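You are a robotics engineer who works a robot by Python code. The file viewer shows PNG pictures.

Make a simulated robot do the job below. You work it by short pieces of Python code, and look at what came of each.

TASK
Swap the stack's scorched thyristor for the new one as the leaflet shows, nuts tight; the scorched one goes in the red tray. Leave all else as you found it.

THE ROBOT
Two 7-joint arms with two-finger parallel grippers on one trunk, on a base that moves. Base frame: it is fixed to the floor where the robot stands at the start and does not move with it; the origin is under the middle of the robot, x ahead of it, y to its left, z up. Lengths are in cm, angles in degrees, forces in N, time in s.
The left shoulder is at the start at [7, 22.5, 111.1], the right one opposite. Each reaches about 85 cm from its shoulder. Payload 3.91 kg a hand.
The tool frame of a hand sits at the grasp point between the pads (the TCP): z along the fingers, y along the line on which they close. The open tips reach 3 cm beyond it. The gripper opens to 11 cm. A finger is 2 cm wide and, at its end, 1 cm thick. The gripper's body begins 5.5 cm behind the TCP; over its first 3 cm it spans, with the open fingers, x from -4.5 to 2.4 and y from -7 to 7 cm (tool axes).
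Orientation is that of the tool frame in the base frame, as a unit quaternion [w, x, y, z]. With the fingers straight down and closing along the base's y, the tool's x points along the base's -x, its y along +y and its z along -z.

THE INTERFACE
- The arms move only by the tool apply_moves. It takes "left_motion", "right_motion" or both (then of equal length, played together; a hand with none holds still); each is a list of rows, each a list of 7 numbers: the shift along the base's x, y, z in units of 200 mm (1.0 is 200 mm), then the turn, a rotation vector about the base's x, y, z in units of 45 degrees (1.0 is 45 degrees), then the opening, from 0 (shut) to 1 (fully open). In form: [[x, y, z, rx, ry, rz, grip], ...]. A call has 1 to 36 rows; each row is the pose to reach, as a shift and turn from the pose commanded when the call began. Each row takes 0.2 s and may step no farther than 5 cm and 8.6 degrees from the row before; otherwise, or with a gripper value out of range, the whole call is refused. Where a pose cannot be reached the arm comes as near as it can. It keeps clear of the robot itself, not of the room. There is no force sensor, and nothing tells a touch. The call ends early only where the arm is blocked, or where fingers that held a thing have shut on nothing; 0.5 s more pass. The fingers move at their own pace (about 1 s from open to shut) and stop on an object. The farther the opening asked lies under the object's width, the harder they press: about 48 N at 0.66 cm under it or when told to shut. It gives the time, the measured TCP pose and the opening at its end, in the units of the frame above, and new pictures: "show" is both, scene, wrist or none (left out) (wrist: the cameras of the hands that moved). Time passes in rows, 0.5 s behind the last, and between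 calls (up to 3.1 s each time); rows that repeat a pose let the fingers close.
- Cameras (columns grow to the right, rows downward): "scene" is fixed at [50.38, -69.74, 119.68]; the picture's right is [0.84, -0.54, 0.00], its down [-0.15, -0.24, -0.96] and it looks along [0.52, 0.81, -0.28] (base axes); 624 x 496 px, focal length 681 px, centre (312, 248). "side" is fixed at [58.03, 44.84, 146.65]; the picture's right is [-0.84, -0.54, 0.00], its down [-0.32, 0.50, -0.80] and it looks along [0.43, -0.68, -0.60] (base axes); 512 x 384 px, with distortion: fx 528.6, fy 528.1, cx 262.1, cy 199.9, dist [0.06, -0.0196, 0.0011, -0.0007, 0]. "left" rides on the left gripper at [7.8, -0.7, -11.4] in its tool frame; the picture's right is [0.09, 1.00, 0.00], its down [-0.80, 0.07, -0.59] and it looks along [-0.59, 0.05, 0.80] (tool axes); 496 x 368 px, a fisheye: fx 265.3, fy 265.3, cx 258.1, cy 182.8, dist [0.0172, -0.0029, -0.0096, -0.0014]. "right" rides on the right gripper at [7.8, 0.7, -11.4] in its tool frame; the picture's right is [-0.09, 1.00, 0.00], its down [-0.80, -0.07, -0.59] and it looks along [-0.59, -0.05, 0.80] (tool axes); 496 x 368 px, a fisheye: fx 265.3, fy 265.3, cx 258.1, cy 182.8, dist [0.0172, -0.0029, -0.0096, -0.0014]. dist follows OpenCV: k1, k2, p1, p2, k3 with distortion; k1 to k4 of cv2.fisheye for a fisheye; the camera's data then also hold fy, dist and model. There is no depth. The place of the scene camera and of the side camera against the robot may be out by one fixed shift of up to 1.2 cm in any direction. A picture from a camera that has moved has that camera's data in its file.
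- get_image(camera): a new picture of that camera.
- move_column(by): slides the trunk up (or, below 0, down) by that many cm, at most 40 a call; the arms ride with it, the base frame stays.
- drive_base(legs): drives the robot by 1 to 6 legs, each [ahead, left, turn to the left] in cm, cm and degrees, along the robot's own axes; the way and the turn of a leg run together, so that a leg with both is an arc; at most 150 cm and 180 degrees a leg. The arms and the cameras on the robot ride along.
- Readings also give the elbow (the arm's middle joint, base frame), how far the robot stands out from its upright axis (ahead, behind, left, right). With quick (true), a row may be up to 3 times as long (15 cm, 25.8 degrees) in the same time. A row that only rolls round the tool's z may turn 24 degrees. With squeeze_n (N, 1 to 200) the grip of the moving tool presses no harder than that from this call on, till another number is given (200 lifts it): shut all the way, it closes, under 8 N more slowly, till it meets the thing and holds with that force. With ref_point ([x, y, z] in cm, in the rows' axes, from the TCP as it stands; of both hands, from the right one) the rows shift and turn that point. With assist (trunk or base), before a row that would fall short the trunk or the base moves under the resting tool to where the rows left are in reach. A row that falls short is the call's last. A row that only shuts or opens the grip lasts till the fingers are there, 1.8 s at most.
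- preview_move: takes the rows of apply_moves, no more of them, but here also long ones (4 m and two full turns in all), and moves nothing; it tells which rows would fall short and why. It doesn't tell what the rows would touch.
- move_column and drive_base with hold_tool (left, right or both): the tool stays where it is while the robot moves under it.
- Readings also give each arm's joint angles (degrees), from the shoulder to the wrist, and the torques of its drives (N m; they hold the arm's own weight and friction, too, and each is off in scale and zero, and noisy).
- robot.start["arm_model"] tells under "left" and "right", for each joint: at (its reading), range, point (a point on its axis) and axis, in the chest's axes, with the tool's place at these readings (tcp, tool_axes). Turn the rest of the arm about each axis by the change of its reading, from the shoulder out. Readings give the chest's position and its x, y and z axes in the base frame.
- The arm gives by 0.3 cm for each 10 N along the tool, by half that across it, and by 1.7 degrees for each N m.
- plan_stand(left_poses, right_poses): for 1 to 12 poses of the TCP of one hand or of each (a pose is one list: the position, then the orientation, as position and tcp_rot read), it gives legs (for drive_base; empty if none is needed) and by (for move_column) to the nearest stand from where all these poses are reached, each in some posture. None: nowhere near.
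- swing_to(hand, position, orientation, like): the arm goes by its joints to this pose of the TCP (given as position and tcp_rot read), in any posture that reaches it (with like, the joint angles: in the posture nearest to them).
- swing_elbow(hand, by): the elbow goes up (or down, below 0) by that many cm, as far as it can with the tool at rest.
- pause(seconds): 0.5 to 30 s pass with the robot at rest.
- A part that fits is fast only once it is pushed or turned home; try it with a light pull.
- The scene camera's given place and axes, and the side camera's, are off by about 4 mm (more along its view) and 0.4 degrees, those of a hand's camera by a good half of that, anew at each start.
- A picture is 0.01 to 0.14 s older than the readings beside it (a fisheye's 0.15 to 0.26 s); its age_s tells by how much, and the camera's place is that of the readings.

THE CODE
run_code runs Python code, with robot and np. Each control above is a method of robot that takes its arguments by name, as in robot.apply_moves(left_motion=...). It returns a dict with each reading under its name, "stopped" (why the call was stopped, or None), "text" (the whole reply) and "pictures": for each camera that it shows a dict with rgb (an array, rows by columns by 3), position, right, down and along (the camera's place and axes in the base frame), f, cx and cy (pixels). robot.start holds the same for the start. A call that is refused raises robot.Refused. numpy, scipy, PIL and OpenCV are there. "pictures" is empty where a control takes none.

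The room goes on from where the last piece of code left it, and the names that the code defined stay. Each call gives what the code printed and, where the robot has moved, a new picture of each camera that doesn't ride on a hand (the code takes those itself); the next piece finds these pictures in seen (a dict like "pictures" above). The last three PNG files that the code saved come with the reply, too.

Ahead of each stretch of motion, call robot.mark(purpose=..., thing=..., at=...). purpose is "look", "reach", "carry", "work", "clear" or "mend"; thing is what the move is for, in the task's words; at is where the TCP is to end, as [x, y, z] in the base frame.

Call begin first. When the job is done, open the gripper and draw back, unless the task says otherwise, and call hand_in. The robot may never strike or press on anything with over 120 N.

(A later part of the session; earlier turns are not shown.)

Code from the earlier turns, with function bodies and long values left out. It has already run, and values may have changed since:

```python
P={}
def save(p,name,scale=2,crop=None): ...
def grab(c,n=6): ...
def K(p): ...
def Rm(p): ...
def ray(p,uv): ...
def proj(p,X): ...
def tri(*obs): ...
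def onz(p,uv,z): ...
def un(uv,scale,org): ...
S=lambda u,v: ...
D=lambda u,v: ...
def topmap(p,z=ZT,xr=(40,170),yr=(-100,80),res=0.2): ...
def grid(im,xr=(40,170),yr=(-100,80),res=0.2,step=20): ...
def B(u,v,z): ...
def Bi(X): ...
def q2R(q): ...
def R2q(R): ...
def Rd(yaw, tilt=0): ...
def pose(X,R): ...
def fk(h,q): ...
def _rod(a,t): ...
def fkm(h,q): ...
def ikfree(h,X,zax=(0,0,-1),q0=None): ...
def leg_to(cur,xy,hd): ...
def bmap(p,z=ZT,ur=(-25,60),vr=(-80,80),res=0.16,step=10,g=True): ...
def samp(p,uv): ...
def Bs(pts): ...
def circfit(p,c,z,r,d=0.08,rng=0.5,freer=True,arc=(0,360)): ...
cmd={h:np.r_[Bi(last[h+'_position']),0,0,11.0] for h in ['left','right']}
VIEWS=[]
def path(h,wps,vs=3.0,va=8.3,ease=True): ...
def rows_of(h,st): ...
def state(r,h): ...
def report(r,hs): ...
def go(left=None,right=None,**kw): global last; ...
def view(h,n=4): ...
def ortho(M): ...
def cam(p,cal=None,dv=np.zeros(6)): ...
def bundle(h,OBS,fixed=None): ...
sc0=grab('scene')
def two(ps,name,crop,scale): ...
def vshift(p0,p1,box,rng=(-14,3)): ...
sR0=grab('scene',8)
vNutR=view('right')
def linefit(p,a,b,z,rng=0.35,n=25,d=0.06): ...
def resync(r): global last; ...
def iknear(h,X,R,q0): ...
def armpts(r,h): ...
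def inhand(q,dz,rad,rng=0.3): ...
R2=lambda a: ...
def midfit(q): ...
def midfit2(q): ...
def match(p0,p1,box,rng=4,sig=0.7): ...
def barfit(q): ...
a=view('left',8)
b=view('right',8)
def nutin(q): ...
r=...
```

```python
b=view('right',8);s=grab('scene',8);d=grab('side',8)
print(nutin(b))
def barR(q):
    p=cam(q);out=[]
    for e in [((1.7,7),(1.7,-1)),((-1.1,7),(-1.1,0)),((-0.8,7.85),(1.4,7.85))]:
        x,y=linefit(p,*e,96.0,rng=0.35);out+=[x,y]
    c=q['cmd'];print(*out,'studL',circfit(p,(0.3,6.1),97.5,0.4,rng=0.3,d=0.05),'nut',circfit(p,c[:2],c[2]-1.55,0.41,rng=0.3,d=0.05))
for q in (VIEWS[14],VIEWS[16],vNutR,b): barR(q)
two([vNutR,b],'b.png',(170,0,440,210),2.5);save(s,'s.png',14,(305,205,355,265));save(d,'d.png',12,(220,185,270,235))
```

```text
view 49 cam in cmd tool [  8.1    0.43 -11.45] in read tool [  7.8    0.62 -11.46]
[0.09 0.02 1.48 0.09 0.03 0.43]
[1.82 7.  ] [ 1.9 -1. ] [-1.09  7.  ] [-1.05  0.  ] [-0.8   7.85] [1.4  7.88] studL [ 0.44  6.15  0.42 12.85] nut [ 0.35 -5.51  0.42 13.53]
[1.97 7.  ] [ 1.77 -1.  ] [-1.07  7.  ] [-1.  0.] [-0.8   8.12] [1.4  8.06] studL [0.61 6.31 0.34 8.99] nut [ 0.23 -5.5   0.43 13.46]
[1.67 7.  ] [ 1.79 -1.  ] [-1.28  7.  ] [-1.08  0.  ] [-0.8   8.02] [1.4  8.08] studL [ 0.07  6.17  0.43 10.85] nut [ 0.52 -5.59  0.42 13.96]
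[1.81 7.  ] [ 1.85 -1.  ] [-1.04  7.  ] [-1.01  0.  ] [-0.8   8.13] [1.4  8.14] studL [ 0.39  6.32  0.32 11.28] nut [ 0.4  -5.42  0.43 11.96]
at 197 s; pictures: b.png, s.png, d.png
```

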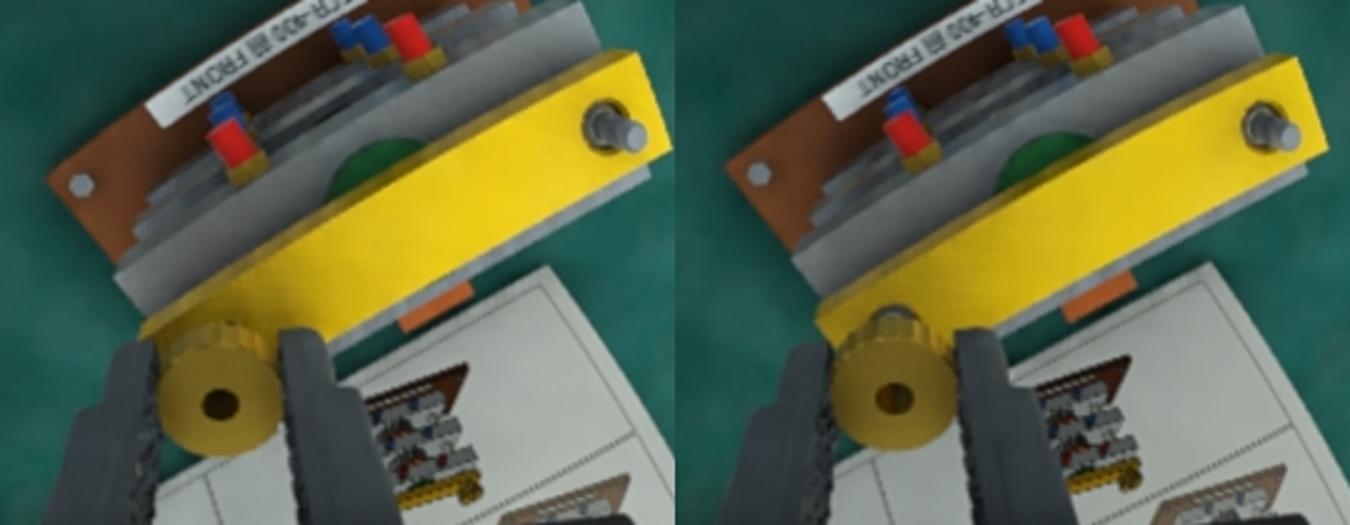

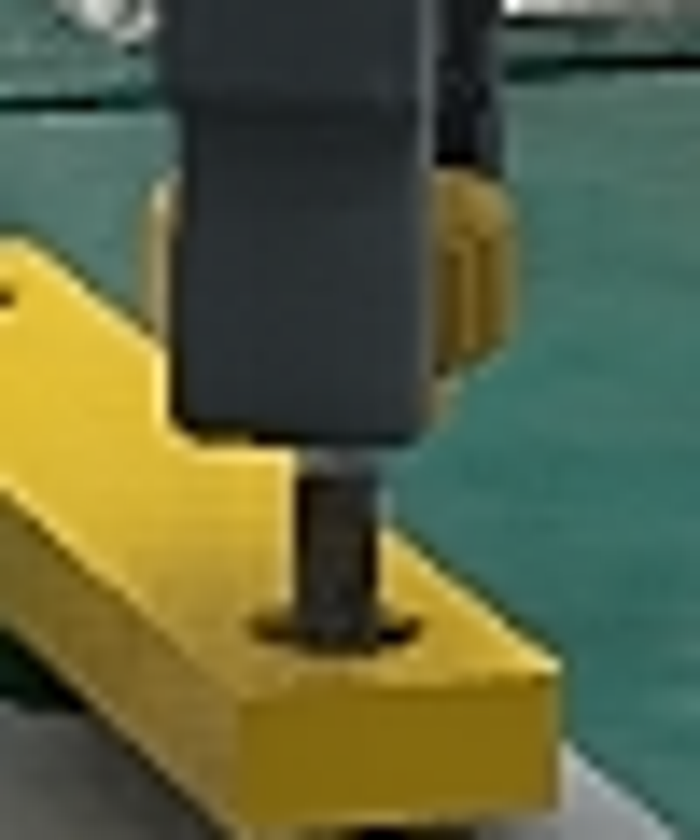

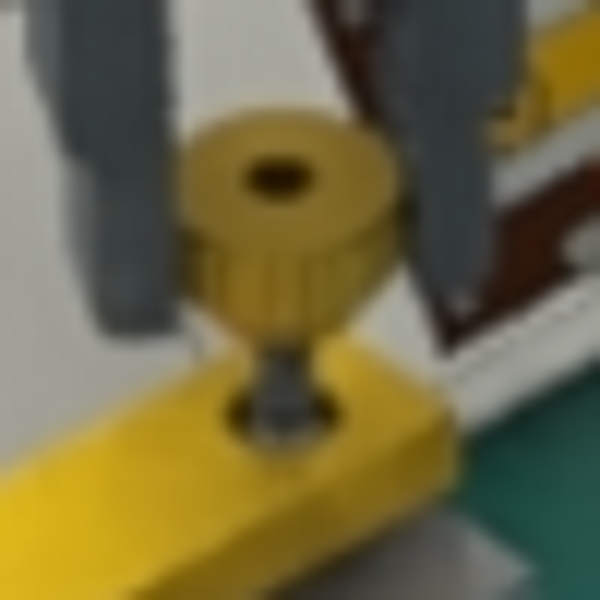

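```python
NR=np.array([0.38,-5.47])
r=go(right=[dict(u=NR[0],v=NR[1],z=101.2),dict(z=100.5,vs=0.25)])
dz=state(r,'right')[0][2]-cmd['right'][2]
if dz<0.25 and r['right_joint torques'][0]>13.5:
    r=go(right=[dict(z=99.85,vs=0.25)])
s=grab('scene',8);d=grab('side',8)
two([sc0,s],'s.png',(305,215,355,265),12);two([P['side'],d],'d.png',(220,185,270,235),12)
```

```text
["right joints allow a turn about the tool's z of: [340.0, -20.0]"]
right t 198.5 cmd [  0.38  -5.47 100.5  332.     0.     0.  ] dX [-0.22 -0.14 -0.04] dR [ 0.1  -0.13 -0.32] w 2.75 
   q [121.6, 11.0, -121.3, 92.0, -64.1, 29.8, -162.6] tq [16.44, 1.83, 6.19, -4.12, 0.01, 0.16, 0.04]
["right joints allow a turn about the tool's z of: [340.0, -20.0]"]
right t 199.3 cmd [  0.38  -5.47  99.85 332.     0.     0.  ] dX [-0.34 -0.14  0.24] dR [-0.01 -0.11 -0.32] w 2.75 
   q [121.1, 10.8, -121.5, 91.9, -63.8, 29.3, -162.5] tq [14.24, 1.37, 5.1, -3.42, 0.37, 0.07, -0.04]
at 199 s; pictures: scene, side, s.png, d.png
```

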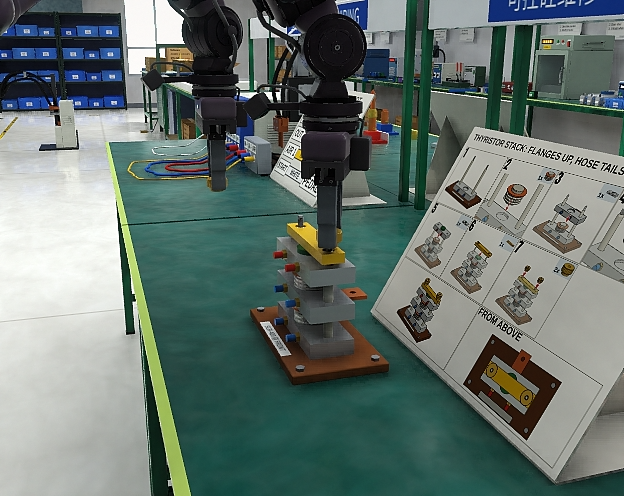

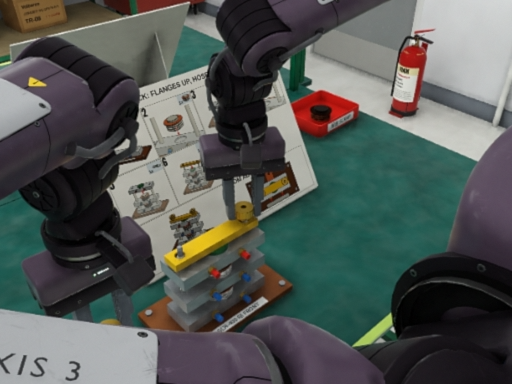

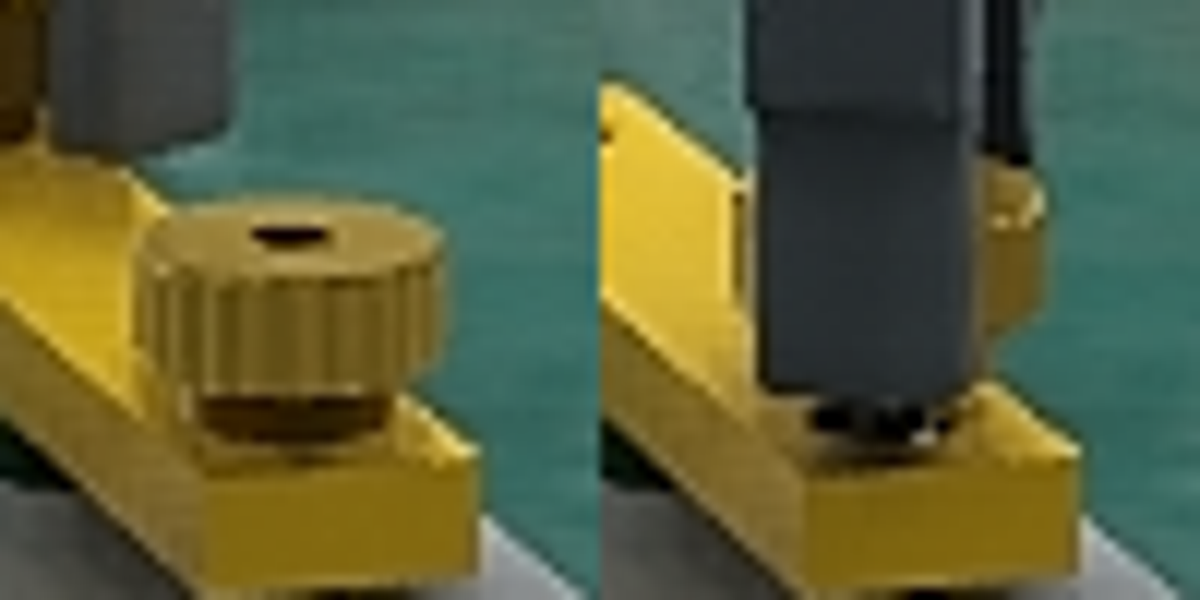

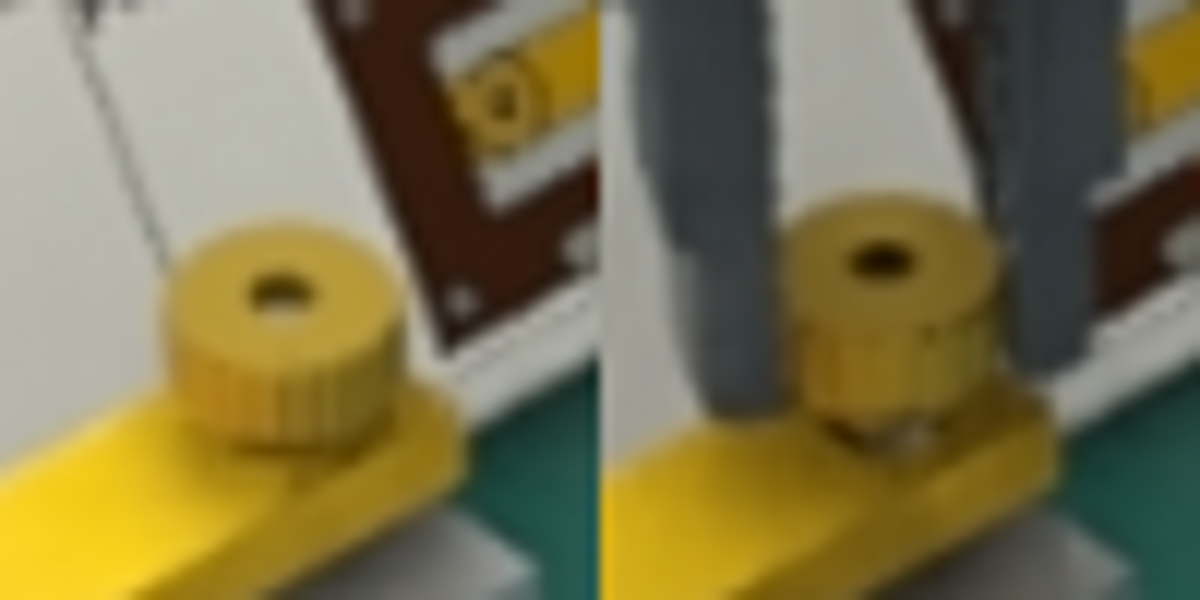

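```python
def nutR_h():
    s=grab('scene',8);d=grab('side',8)
    print('nutR height: scene',round(-vshift(P['scene'],s,(337,230,343,249),(-6,3))*0.121,3),'side',(-match(P['side'],d,(236,201,251,217))[0][1]*0.186).round(3),
          'bar far end',match(sR0,s,(283,220,294,240),2)[0]*0.137)
    return s,d
nutR_h()
robot.mark(purpose='work',thing='right nut',at=[float(a) for a in B(*NR,99.5)])
r=go(right=[dict(yaw=312,z=99.84,va=10),dict(yaw=4,z=99.75,va=20)])
r=go(right=[dict(g=4.4),dict(yaw=332,z=99.92,va=23.5)])
s,d=nutR_h()
two([sc0,s],'s.png',(280,205,355,270),8)
```

```text
nutR height: scene 0.273 side 0.467 bar far end [-0.03 -0.02]
["right joints allow a turn about the tool's z of: [10.0, -350.0]"]
right t 203.3 cmd [ 0.38 -5.47 99.75  4.    0.    0.  ] dX [-0.44  0.01  0.14] dR [ 0.02 -0.11 -0.03] w 2.74 
   q [113.5, 13.6, -111.6, 89.4, -74.4, 22.6, 160.5] tq [14.8, 1.28, 6.07, -2.6, 0.34, 0.18, 0.06]
["right joints allow a turn about the tool's z of: [340.0, -20.0]"]
right t 207.8 cmd [  0.38  -5.47  99.92 332.     0.     4.4 ] dX [-0.34 -0.07  0.04] dR [-0.24 -0.09  0.04] w 4.34 
   q [130.1, 5.1, -134.0, 94.8, -47.6, 36.4, -154.5] tq [16.12, 3.68, 4.2, -5.12, -0.07, 0.14, -0.03]
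nutR height: scene 0.077 side 0.35 bar far end [-0.02 -0.02]
at 208 s; pictures: scene, side, s.png
```

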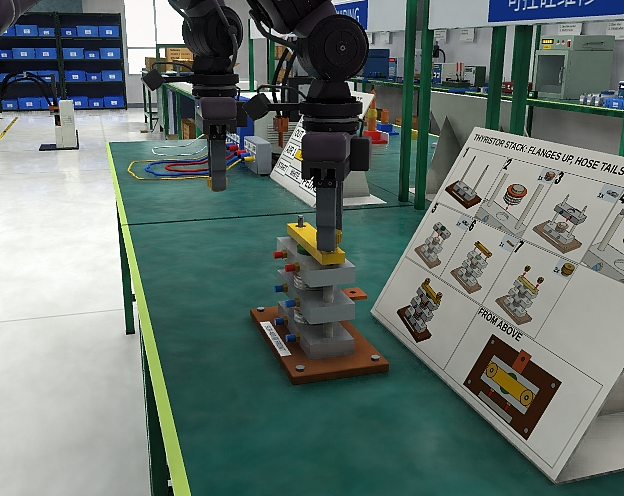

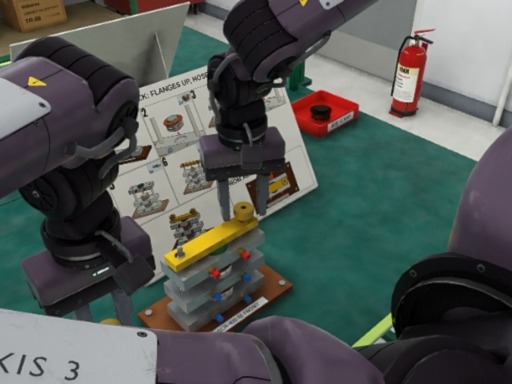

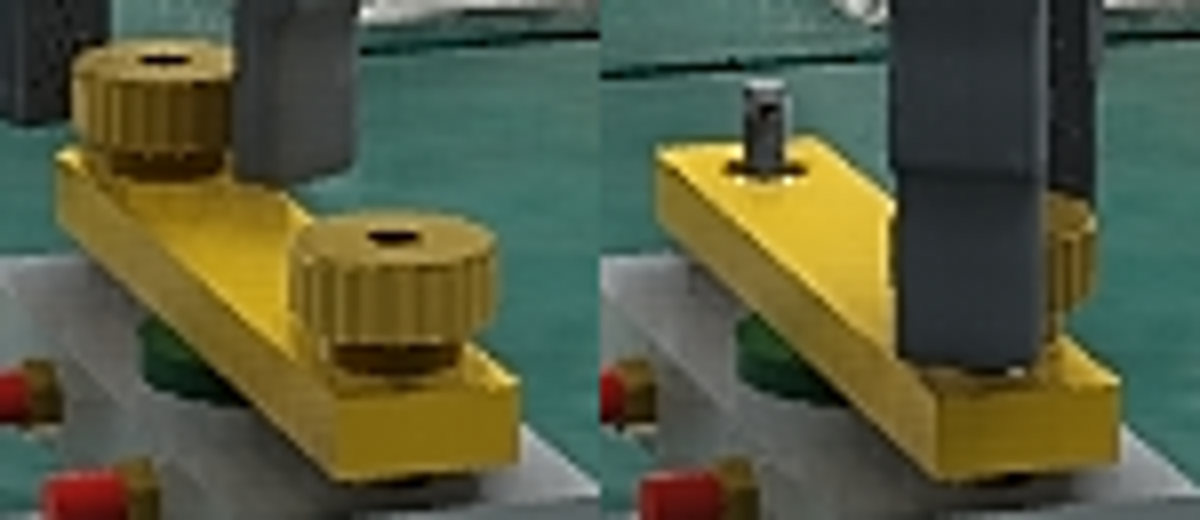

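```python
for z in (99.92,99.81):
    r=go(right=[dict(g=0),dict(yaw=4,z=z-0.16,va=22),dict(g=4.4),dict(yaw=332,z=z-0.114,va=23.5)])
    s,d=nutR_h()
two([sc0,s],'s.png',(280,205,355,270),8)
```

```text
["right joints allow a turn about the tool's z of: [340.0, -20.0]"]
right t 215.3 cmd [  0.38  -5.47  99.81 332.     0.     4.4 ] dX [-0.38 -0.17  0.01] dR [-0.34  0.04  0.3 ] w 4.42 
   q [130.4, 4.6, -134.7, 94.9, -46.6, 36.6, -153.9] tq [15.32, 3.53, 4.1, -5.15, -0.12, 0.05, 0.05]
nutR height: scene 0.035 side 0.234 bar far end [-0.02 -0.02]
["right joints allow a turn about the tool's z of: [340.0, -20.0]"]
right t 223.0 cmd [  0.38  -5.47  99.7  332.     0.     4.4 ] dX [-0.38 -0.18  0.1 ] dR [-0.01 -0.11  0.4 ] w 4.42 
   q [130.7, 4.7, -135.2, 95.4, -45.6, 36.5, -153.6] tq [15.75, 3.7, 4.15, -4.93, -0.05, -0.01, 0.04]
nutR height: scene -0.04 side 0.132 bar far end [-0.02 -0.02]
at 223 s; pictures: scene, side, s.png
```

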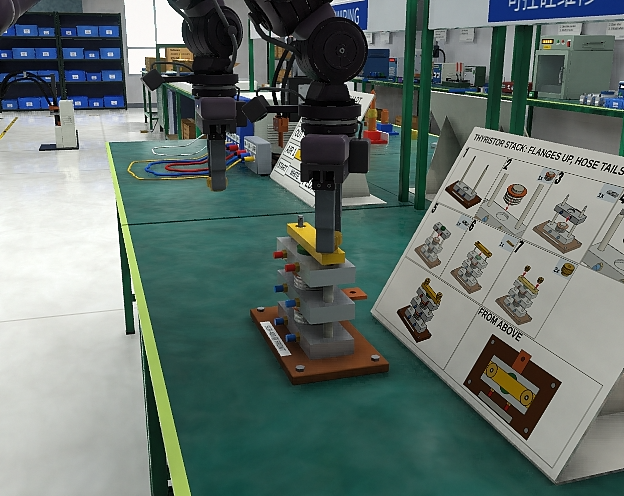

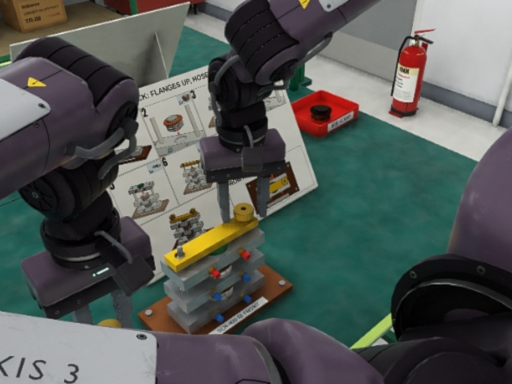

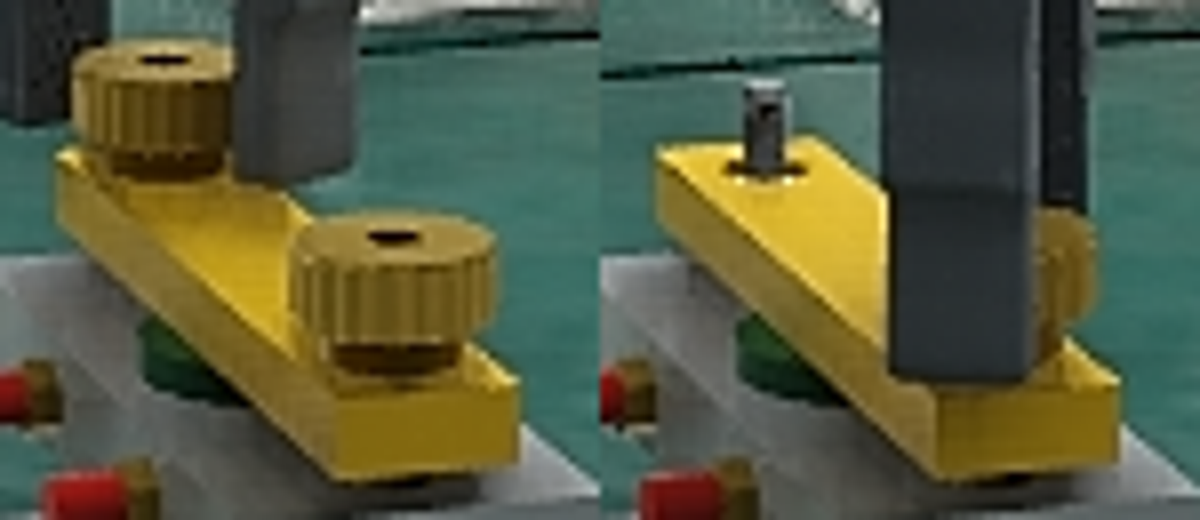

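```python
NR=np.array([0.38,-5.43])
r=go(right=[dict(g=0),dict(u=NR[0],v=NR[1],yaw=70,z=99.58,va=22)]);nutR_h()
if abs(r['right_joint torques'][6])<0.25:
    r=go(right=[dict(yaw=4,z=99.55,va=14)]);s,d=nutR_h()
two([sc0,s],'s.png',(280,205,355,270),8)
```

```text
["right joints allow a turn about the tool's z of: [80.0, -290.0]"]
right t 226.5 cmd [ 0.38 -5.43 99.58 70.    0.    0.  ] dX [-0.46 -0.01  0.18] dR [ 0.32 -0.01 -0.07] w 2.75 
   q [115.4, 13.4, -114.4, 90.5, -71.2, 24.3, 95.9] tq [16.13, 1.82, 5.33, -3.29, -0.78, -0.02, 0.03]
nutR height: scene 0.167 side -0.914 bar far end [-0.02 -0.02]
["right joints allow a turn about the tool's z of: [10.0, -350.0]"]
right t 227.9 cmd [ 0.38 -5.43 99.55  4.    0.    0.  ] dX [-0.46 -0.03  0.19] dR [ 0.04 -0.23 -0.27] w 2.75 
   q [113.4, 14.0, -111.7, 89.9, -74.0, 22.2, 160.9] tq [15.54, 2.21, 5.57, -2.48, -0.76, 0.2, 0.04]
nutR height: scene -0.361 side 0.062 bar far end [-0.02 -0.02]
at 228 s; pictures: scene, side, s.png
```

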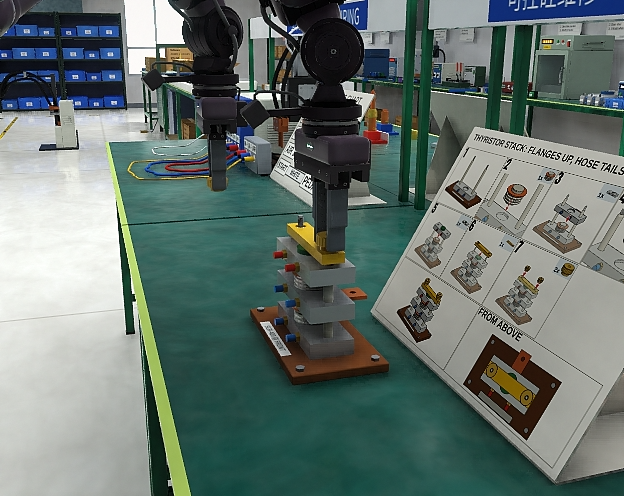

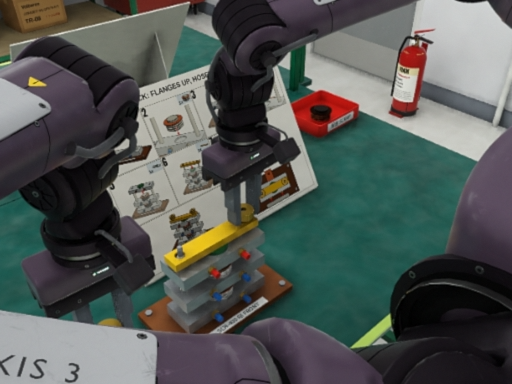

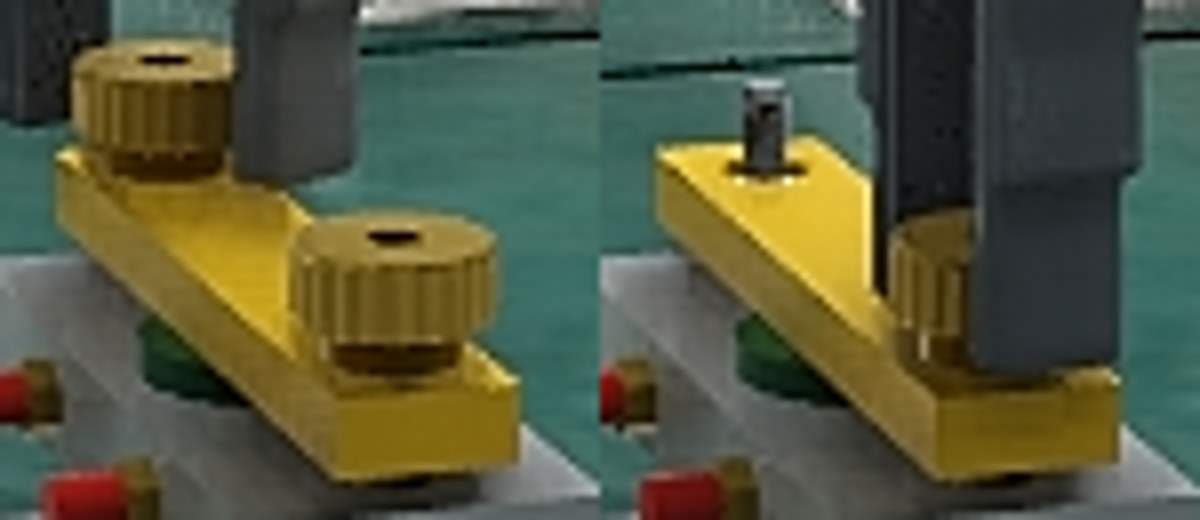

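```python
r=go(right=[dict(g=4.4),dict(u=0.39,v=-5.46,yaw=332,z=99.58,va=23.5)]);nutR_h()
r=go(right=[dict(g=0),dict(yaw=272,z=99.55,va=12)])
while abs(r['right_joint torques'][6])<0.22 and cmd['right'][3]>130:
    r=go(right=[dict(yaw=cmd['right'][3]-36,z=cmd['right'][2]-0.012,va=9)])
s,d=nutR_h()
two([sc0,s],'s.png',(280,205,355,270),8)
```

```text
["right joints allow a turn about the tool's z of: [340.0, -20.0]"]
right t 231.8 cmd [  0.39  -5.46  99.58 332.     0.     4.4 ] dX [-0.35 -0.2   0.02] dR [-0.24 -0.09  0.19] w 4.43 
   q [129.5, 5.1, -133.9, 94.7, -47.8, 35.9, -154.5] tq [15.29, 3.62, 4.22, -4.79, -0.03, -0.03, -0.01]
nutR height: scene -0.074 side 0.031 bar far end [-0.02 -0.02]
["right joints allow a turn about the tool's z of: [280.0, -80.0]"]
right t 233.8 cmd [  0.39  -5.46  99.55 272.     0.     0.  ] dX [-0.35 -0.24  0.05] dR [-0.09  0.07 -0.  ] w 2.74 
   q [122.1, 9.9, -123.7, 92.3, -61.3, 30.4, -101.5] tq [16.79, 2.75, 6.35, -4.72, -0.02, -0.02, 0.05]
["right joints allow a turn about the tool's z of: [240.0, -120.0]"]
right t 235.0 cmd [  0.39  -5.46  99.54 236.     0.     0.  ] dX [-0.38 -0.23  0.05] dR [-0.2   0.28 -0.03] w 2.74 
   q [117.6, 11.8, -117.9, 90.5, -68.2, 27.0, -68.9] tq [17.95, 2.12, 6.76, -4.92, 0.07, -0.69, 0.04]
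["right joints allow a turn about the tool's z of: [210.0, -160.0]"]
right t 236.1 cmd [  0.39  -5.46  99.53 200.     0.     0.  ] dX [-0.4  -0.2   0.05] dR [0.08 0.14 0.82] w 2.78 
   q [115.2, 12.9, -114.7, 90.0, -71.3, 24.5, -35.2] tq [18.35, 3.06, 6.73, -4.16, 0.03, -0.34, 0.44]
nutR height: scene -0.361 side -1.302 bar far end [-0.02 -0.02]
at 236 s; pictures: scene, side, s.png
```

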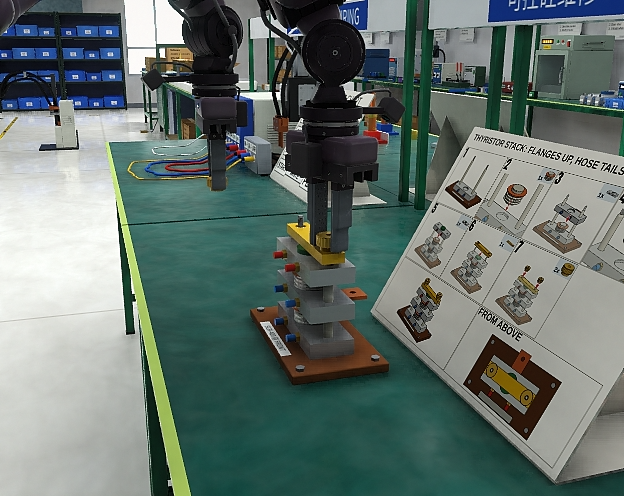

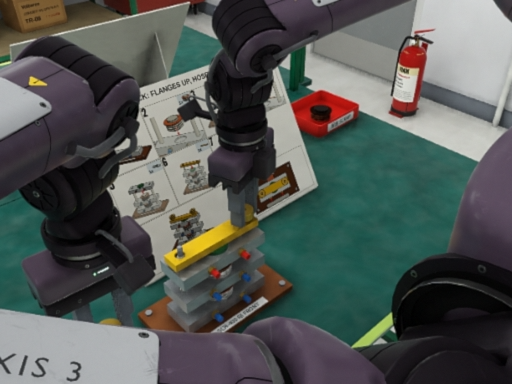

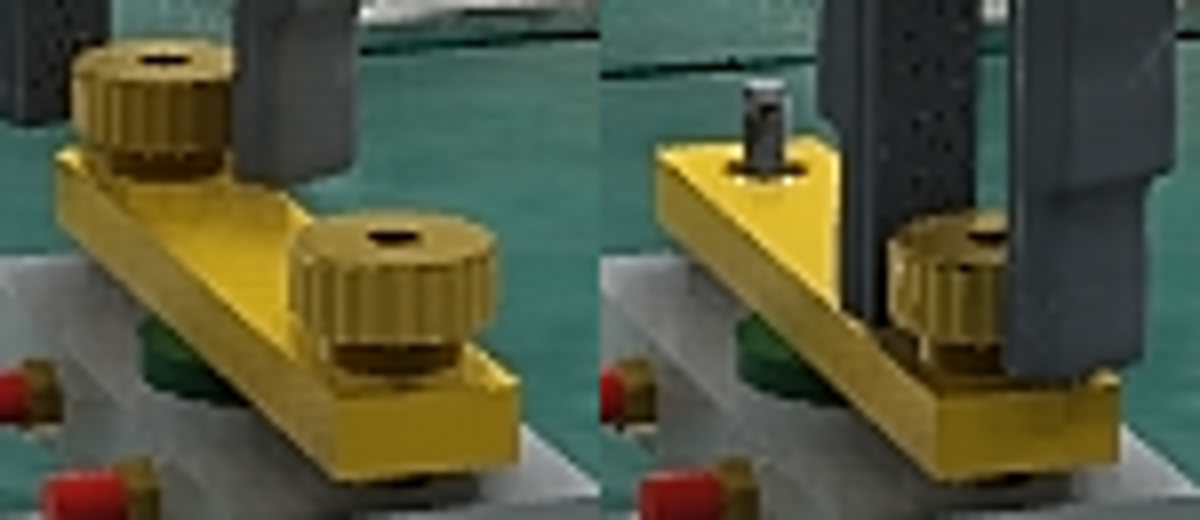

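```python
b0=view('right',8);s0=grab('scene',8)
r=go(right=[dict(yaw=180,z=99.48,va=5)])
s1=grab('scene',8);b1=view('right',8)
two([P['scene'],s0,s1],'s.png',(310,225,345,260),12);two([b0,b1],'b.png',(215,115,305,190),7)
```

```text
view 50 cam in cmd tool [  7.48   0.59 -11.42] in read tool [  7.89   0.63 -11.39]
["right joints allow a turn about the tool's z of: [190.0, -180.0]"]
right t 237.2 cmd [  0.39  -5.46  99.48 180.     0.     0.  ] dX [-0.28 -0.23  0.05] dR [-0.13  0.1   0.05] w 2.79 
   q [115.0, 13.1, -114.4, 90.0, -71.6, 24.2, -14.6] tq [15.69, 1.85, 5.66, -3.27, -0.56, 0.02, 0.13]
view 51 cam in cmd tool [  7.63   0.85 -11.46] in read tool [  7.9    0.65 -11.42]
at 237 s; pictures: scene, side, s.png, b.png
```

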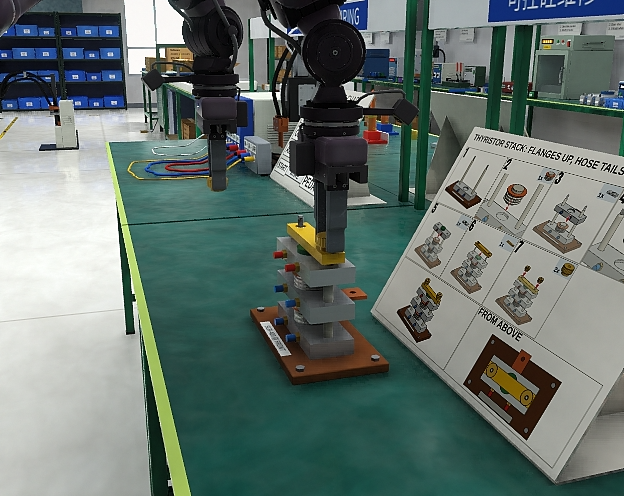

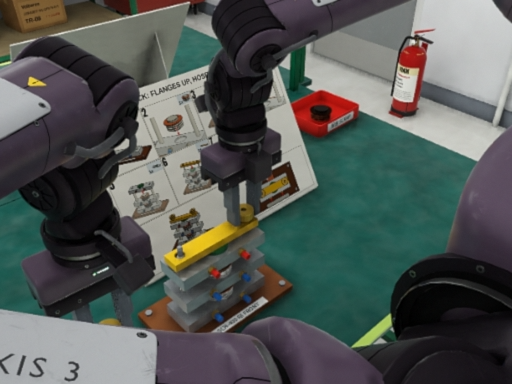

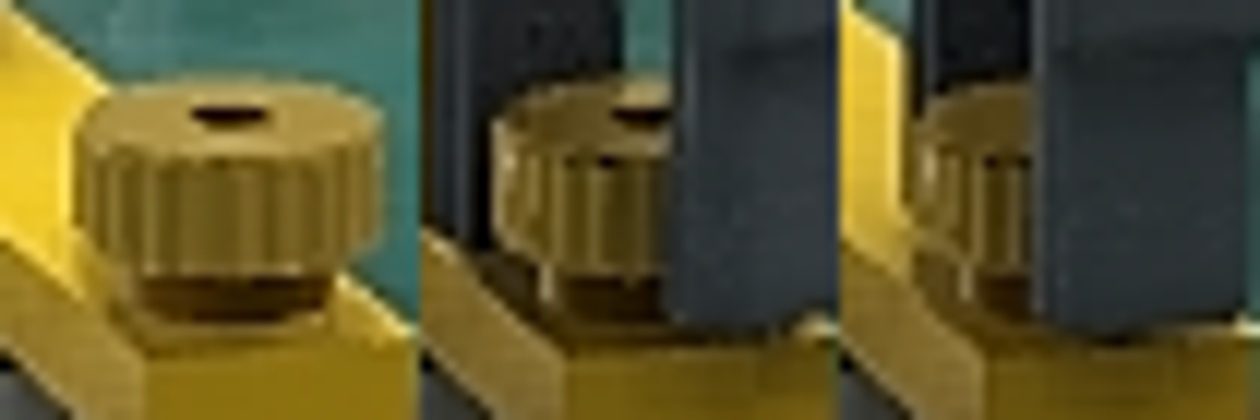

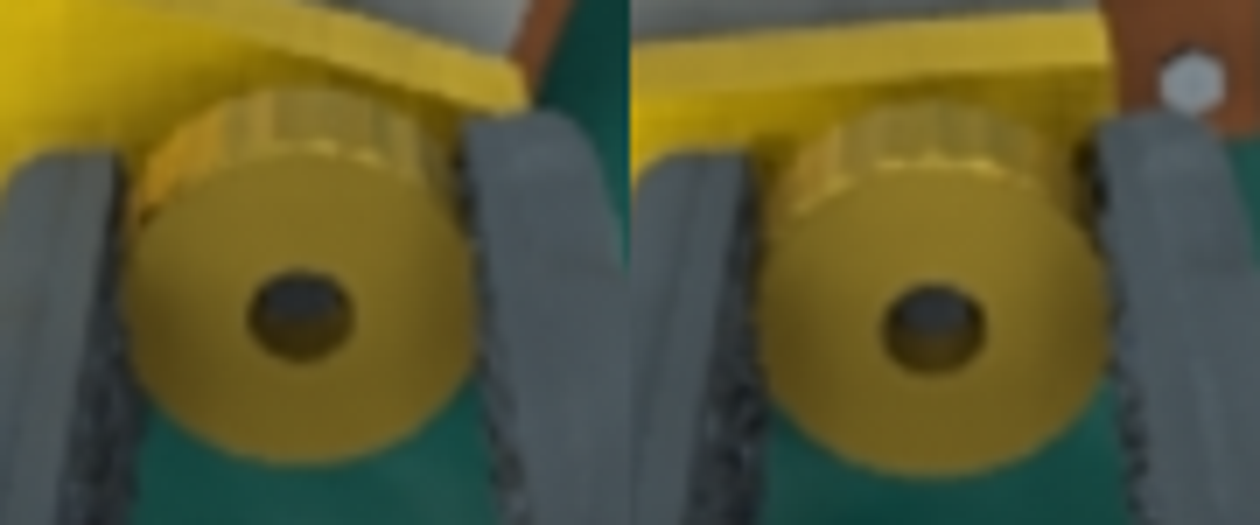

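```python
s1=grab('scene',10);d1=grab('side',10)
r=go(right=[dict(yaw=173,va=7)])
s2=grab('scene',10);d2=grab('side',10)
for s_ in (s0,s1,s2): print(s_['rgb'][240:246,316:327,0].mean(0).round(0))
save(np.vstack([q['rgb'][230:254,312:340] for q in (s0,s1,s2)]),'s.png',14)
```

```text
["right joints allow a turn about the tool's z of: [180.0, -180.0]"]
right t 237.8 cmd [  0.39  -5.46  99.48 173.     0.     0.  ] dX [-0.4   0.03  0.06] dR [-0.01  0.11  0.88] w 2.73 
   q [114.2, 13.4, -113.4, 89.9, -72.6, 23.5, -8.8] tq [15.69, 2.88, 5.65, -3.21, -0.71, -0.1, 0.42]
[116. 117. 114. 111.  88. 120.  87.  78. 107.  78.  64.]
[122. 118. 112. 108.  79. 116.  70.  66.  90.  52.  67.]
[122. 117. 100. 107.  84. 104.  71.  73.  45.  46.  44.]
at 238 s; pictures: scene, side, s.png
```

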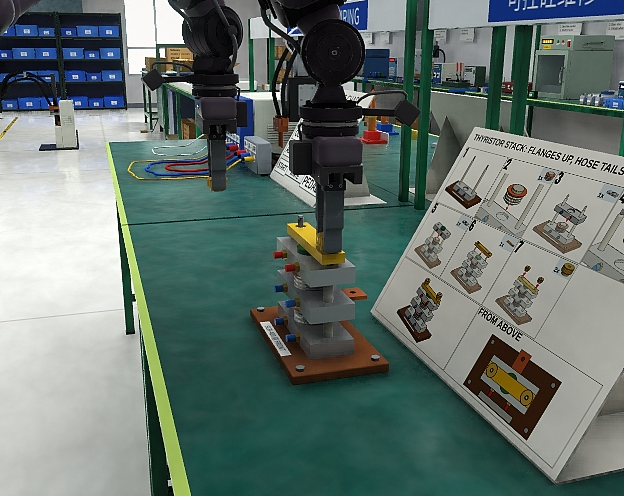

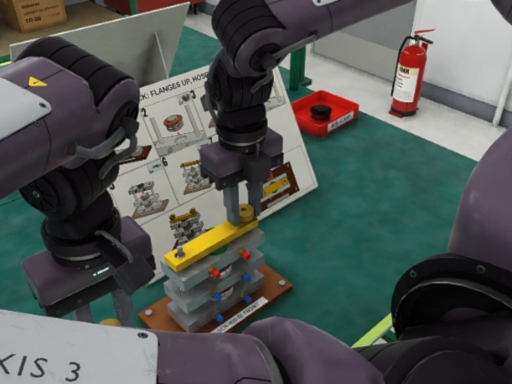

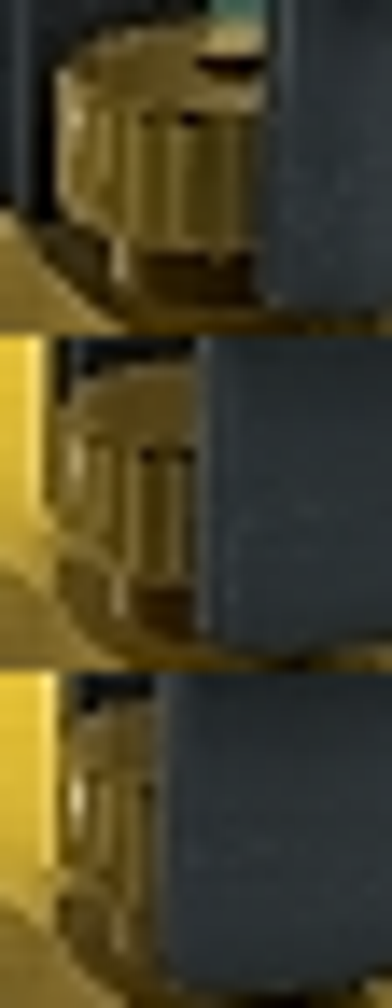

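```python
robot.mark(purpose='clear',thing='right nut',at=[float(a) for a in B(-2,-27,112)])
r=go(right=[dict(g=5),dict(z=104,vs=2.3)])
robot.mark(purpose='carry',thing='left nut',at=[float(a) for a in B(0.42,6.0,100)])
r=go(right=[dict(u=0,v=-10,z=107,g=6),dict(u=-2,v=-27,z=112,g=11)],
     left=[dict(n=3),dict(u=-0.6,v=7.6,z=103.2),dict(u=0.42,v=6.0,z=102.3,vs=1.1),dict(z=101.35,vs=0.5)])
```

```text
["right joints allow a turn about the tool's z of: [180.0, -180.0]"]
right t 239.3 cmd [  0.39  -5.46 104.   173.     0.     5.  ] dX [-0.27 -0.17  0.09] dR [-0.02  0.23 -0.04] w 5.05 
   q [121.7, 12.3, -115.4, 89.7, -72.3, 31.0, -7.8] tq [15.95, 1.9, 5.7, -4.07, -0.11, 0.09, -0.05]
["left joints allow a turn about the tool's z of: [340.0, -10.0]", "right joints allow a turn about the tool's z of: [200.0, -140.0]"]
left t 242.8 cmd [  0.42   6.   101.35  -4.     0.     0.  ] dX [-0.39  0.08  0.22] dR [ 0.24 -0.09  0.22] w 2.78 
   q [119.4, 20.5, -116.7, 95.2, -72.1, 25.6, 158.6] tq [15.38, 1.24, 6.73, -3.34, 0.05, -0.05, 0.12]
right t 242.8 cmd [ -2. -27. 112. 173.   0.  11.] dX [-0.42 -0.02  0.03] dR [0.11 0.12 0.07] w 10.97 
   q [146.5, 39.1, -135.0, 103.2, -77.6, 38.7, -31.9] tq [12.58, -3.59, 5.78, -4.48, -0.06, 0.08, 0.01]
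at 243 s; pictures: scene, side
```

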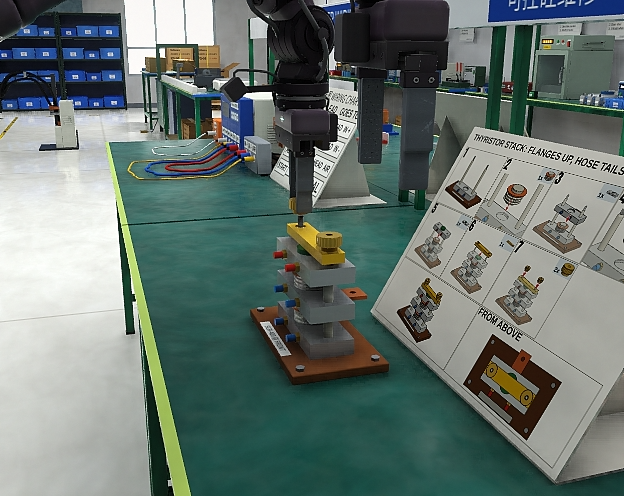

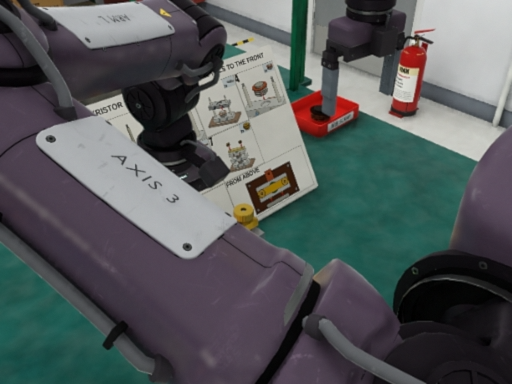

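```python
a=view('left',8);b=view('right',8);s=grab('scene',8);d=grab('side',8)
print('right nut vs start',match(P['scene'],s,(314,229,344,256)))
print(nutin(a))
def barL(q):
    p=cam(q);out=[]
    for e,z in [(((1.75,1.5),(1.7,-3)),95.95),(((-1.1,1.5),(-1.15,-3)),95.95),(((-1.0,7.8),(-0.2,7.8)),95.95),(((-2.3,7.8),(-1,7.8)),94.15)]:
        x,y=linefit(p,*e,z,rng=0.25);out+=[x,y]
    c=q['cmd'];print(*out,'nut',circfit(p,c[:2],c[2]-1.6,0.41,rng=0.3,d=0.05)[:2],'nutR',circfit(p,(0.3,-5.6),97.9,1.48,rng=0.4)[:3])
for q in (VIEWS[7],VIEWS[10],a): barL(q)
two([VIEWS[10],a],'a.png',(60,20,330,210),2.5);save(s,'s.png',14,(275,185,325,240));save(b,'b.png',5,(0,60,200,240))
```

```text
view 52 cam in cmd tool [  8.07  -0.78 -11.54] in read tool [  7.66  -0.75 -11.33]
view 53 cam in cmd tool [  7.43   0.98 -11.39] in read tool [  7.82   0.9  -11.38]
right nut vs start (array([-0.08, -0.1 ]), np.float64(0.058))
[-0.06  0.01  1.46 -0.06  0.    0.42]
[1.82 1.5 ] [ 1.89 -3.  ] [-1.07  1.5 ] [-1. -3.] [-1.    7.79] [-0.2   7.77] [-2.3   7.73] [-1.    7.76] nut [0.24 6.01] nutR [ 0.46 -5.92  1.52]
[1.94 1.5 ] [ 1.92 -3.  ] [-0.97  1.5 ] [-0.99 -3.  ] [-1.    7.76] [-0.2   7.87] [-2.3   7.74] [-1.    7.78] nut [0.27 6.  ] nutR [ 0.57 -6.05  1.54]
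[1.73 1.5 ] [ 1.68 -3.  ] [-1.11  1.5 ] [-1.16 -3.  ] [-1.    7.92] [-0.2   7.86] [-2.3   7.89] [-1.    7.88] nut [0.35 6.  ] nutR [ 0.22 -5.57  1.51]
at 243 s; pictures: a.png, s.png, b.png
```

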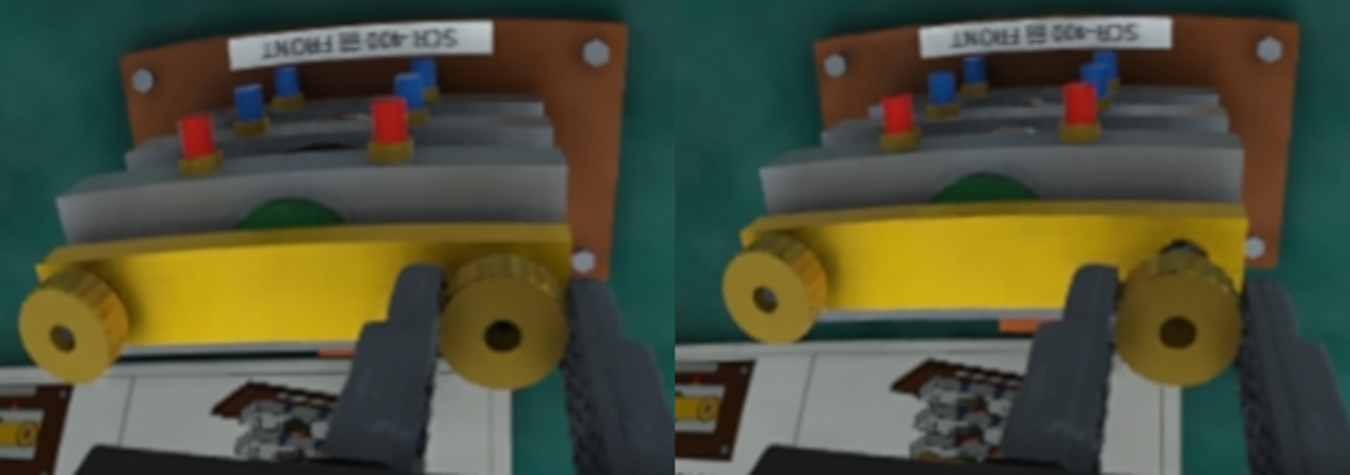

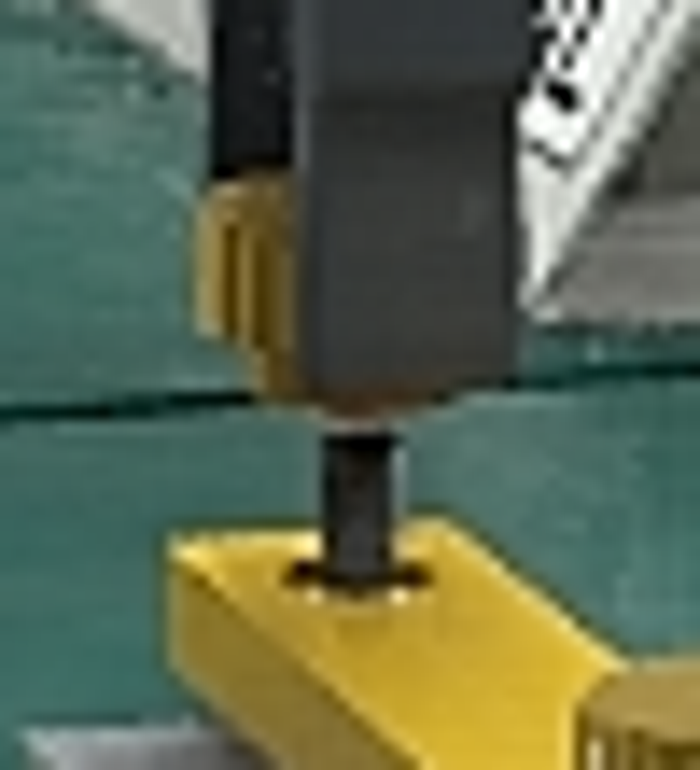

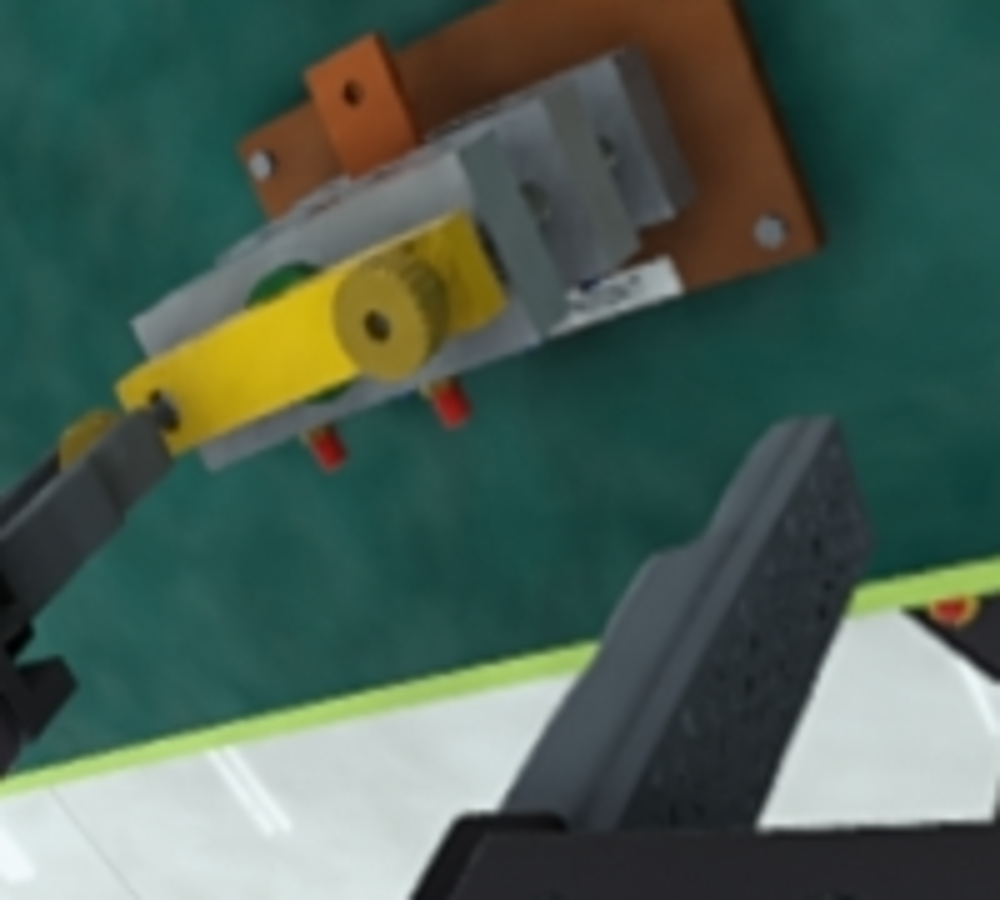

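```python
NL=np.array([0.43,6.08])
def nutL_h():
    s=grab('scene',8);print('nutL height',round(-vshift(sc0,s,(289,207,295,218),(-16,3))*0.137,3));return s
r=go(left=[dict(u=NL[0],v=NL[1],z=101.15),dict(z=100.45,vs=0.25)]);s=nutL_h()
dz=state(r,'left')[0][2]-cmd['left'][2]
if dz<0.4 and r['left_joint torques'][0]>12.8:
    r=go(left=[dict(z=99.8,vs=0.25)]);s=nutL_h()
two([sc0,s],'s.png',(280,195,320,240),14)
```

```text
["left joints allow a turn about the tool's z of: [340.0, -10.0]"]
left t 243.8 cmd [  0.43   6.08 100.45  -4.     0.     0.  ] dX [-0.29 -0.06  0.12] dR [0.1  0.12 0.11] w 2.78 
   q [118.4, 20.6, -117.1, 95.1, -71.5, 24.8, 158.5] tq [15.92, 1.65, 6.43, -3.8, -0.04, -0.33, 0.08]
nutL height 0.866
["left joints allow a turn about the tool's z of: [340.0, -10.0]"]
left t 244.5 cmd [ 0.43  6.08 99.8  -4.    0.    0.  ] dX [-0.27  0.    0.36] dR [-0.01  0.11  0.11] w 2.78 
   q [117.8, 20.6, -117.1, 95.1, -71.2, 24.2, 158.6] tq [13.14, -0.13, 5.39, -3.45, 0.1, -0.36, 0.04]
nutL height 0.459
at 245 s; pictures: scene, side, s.png
```

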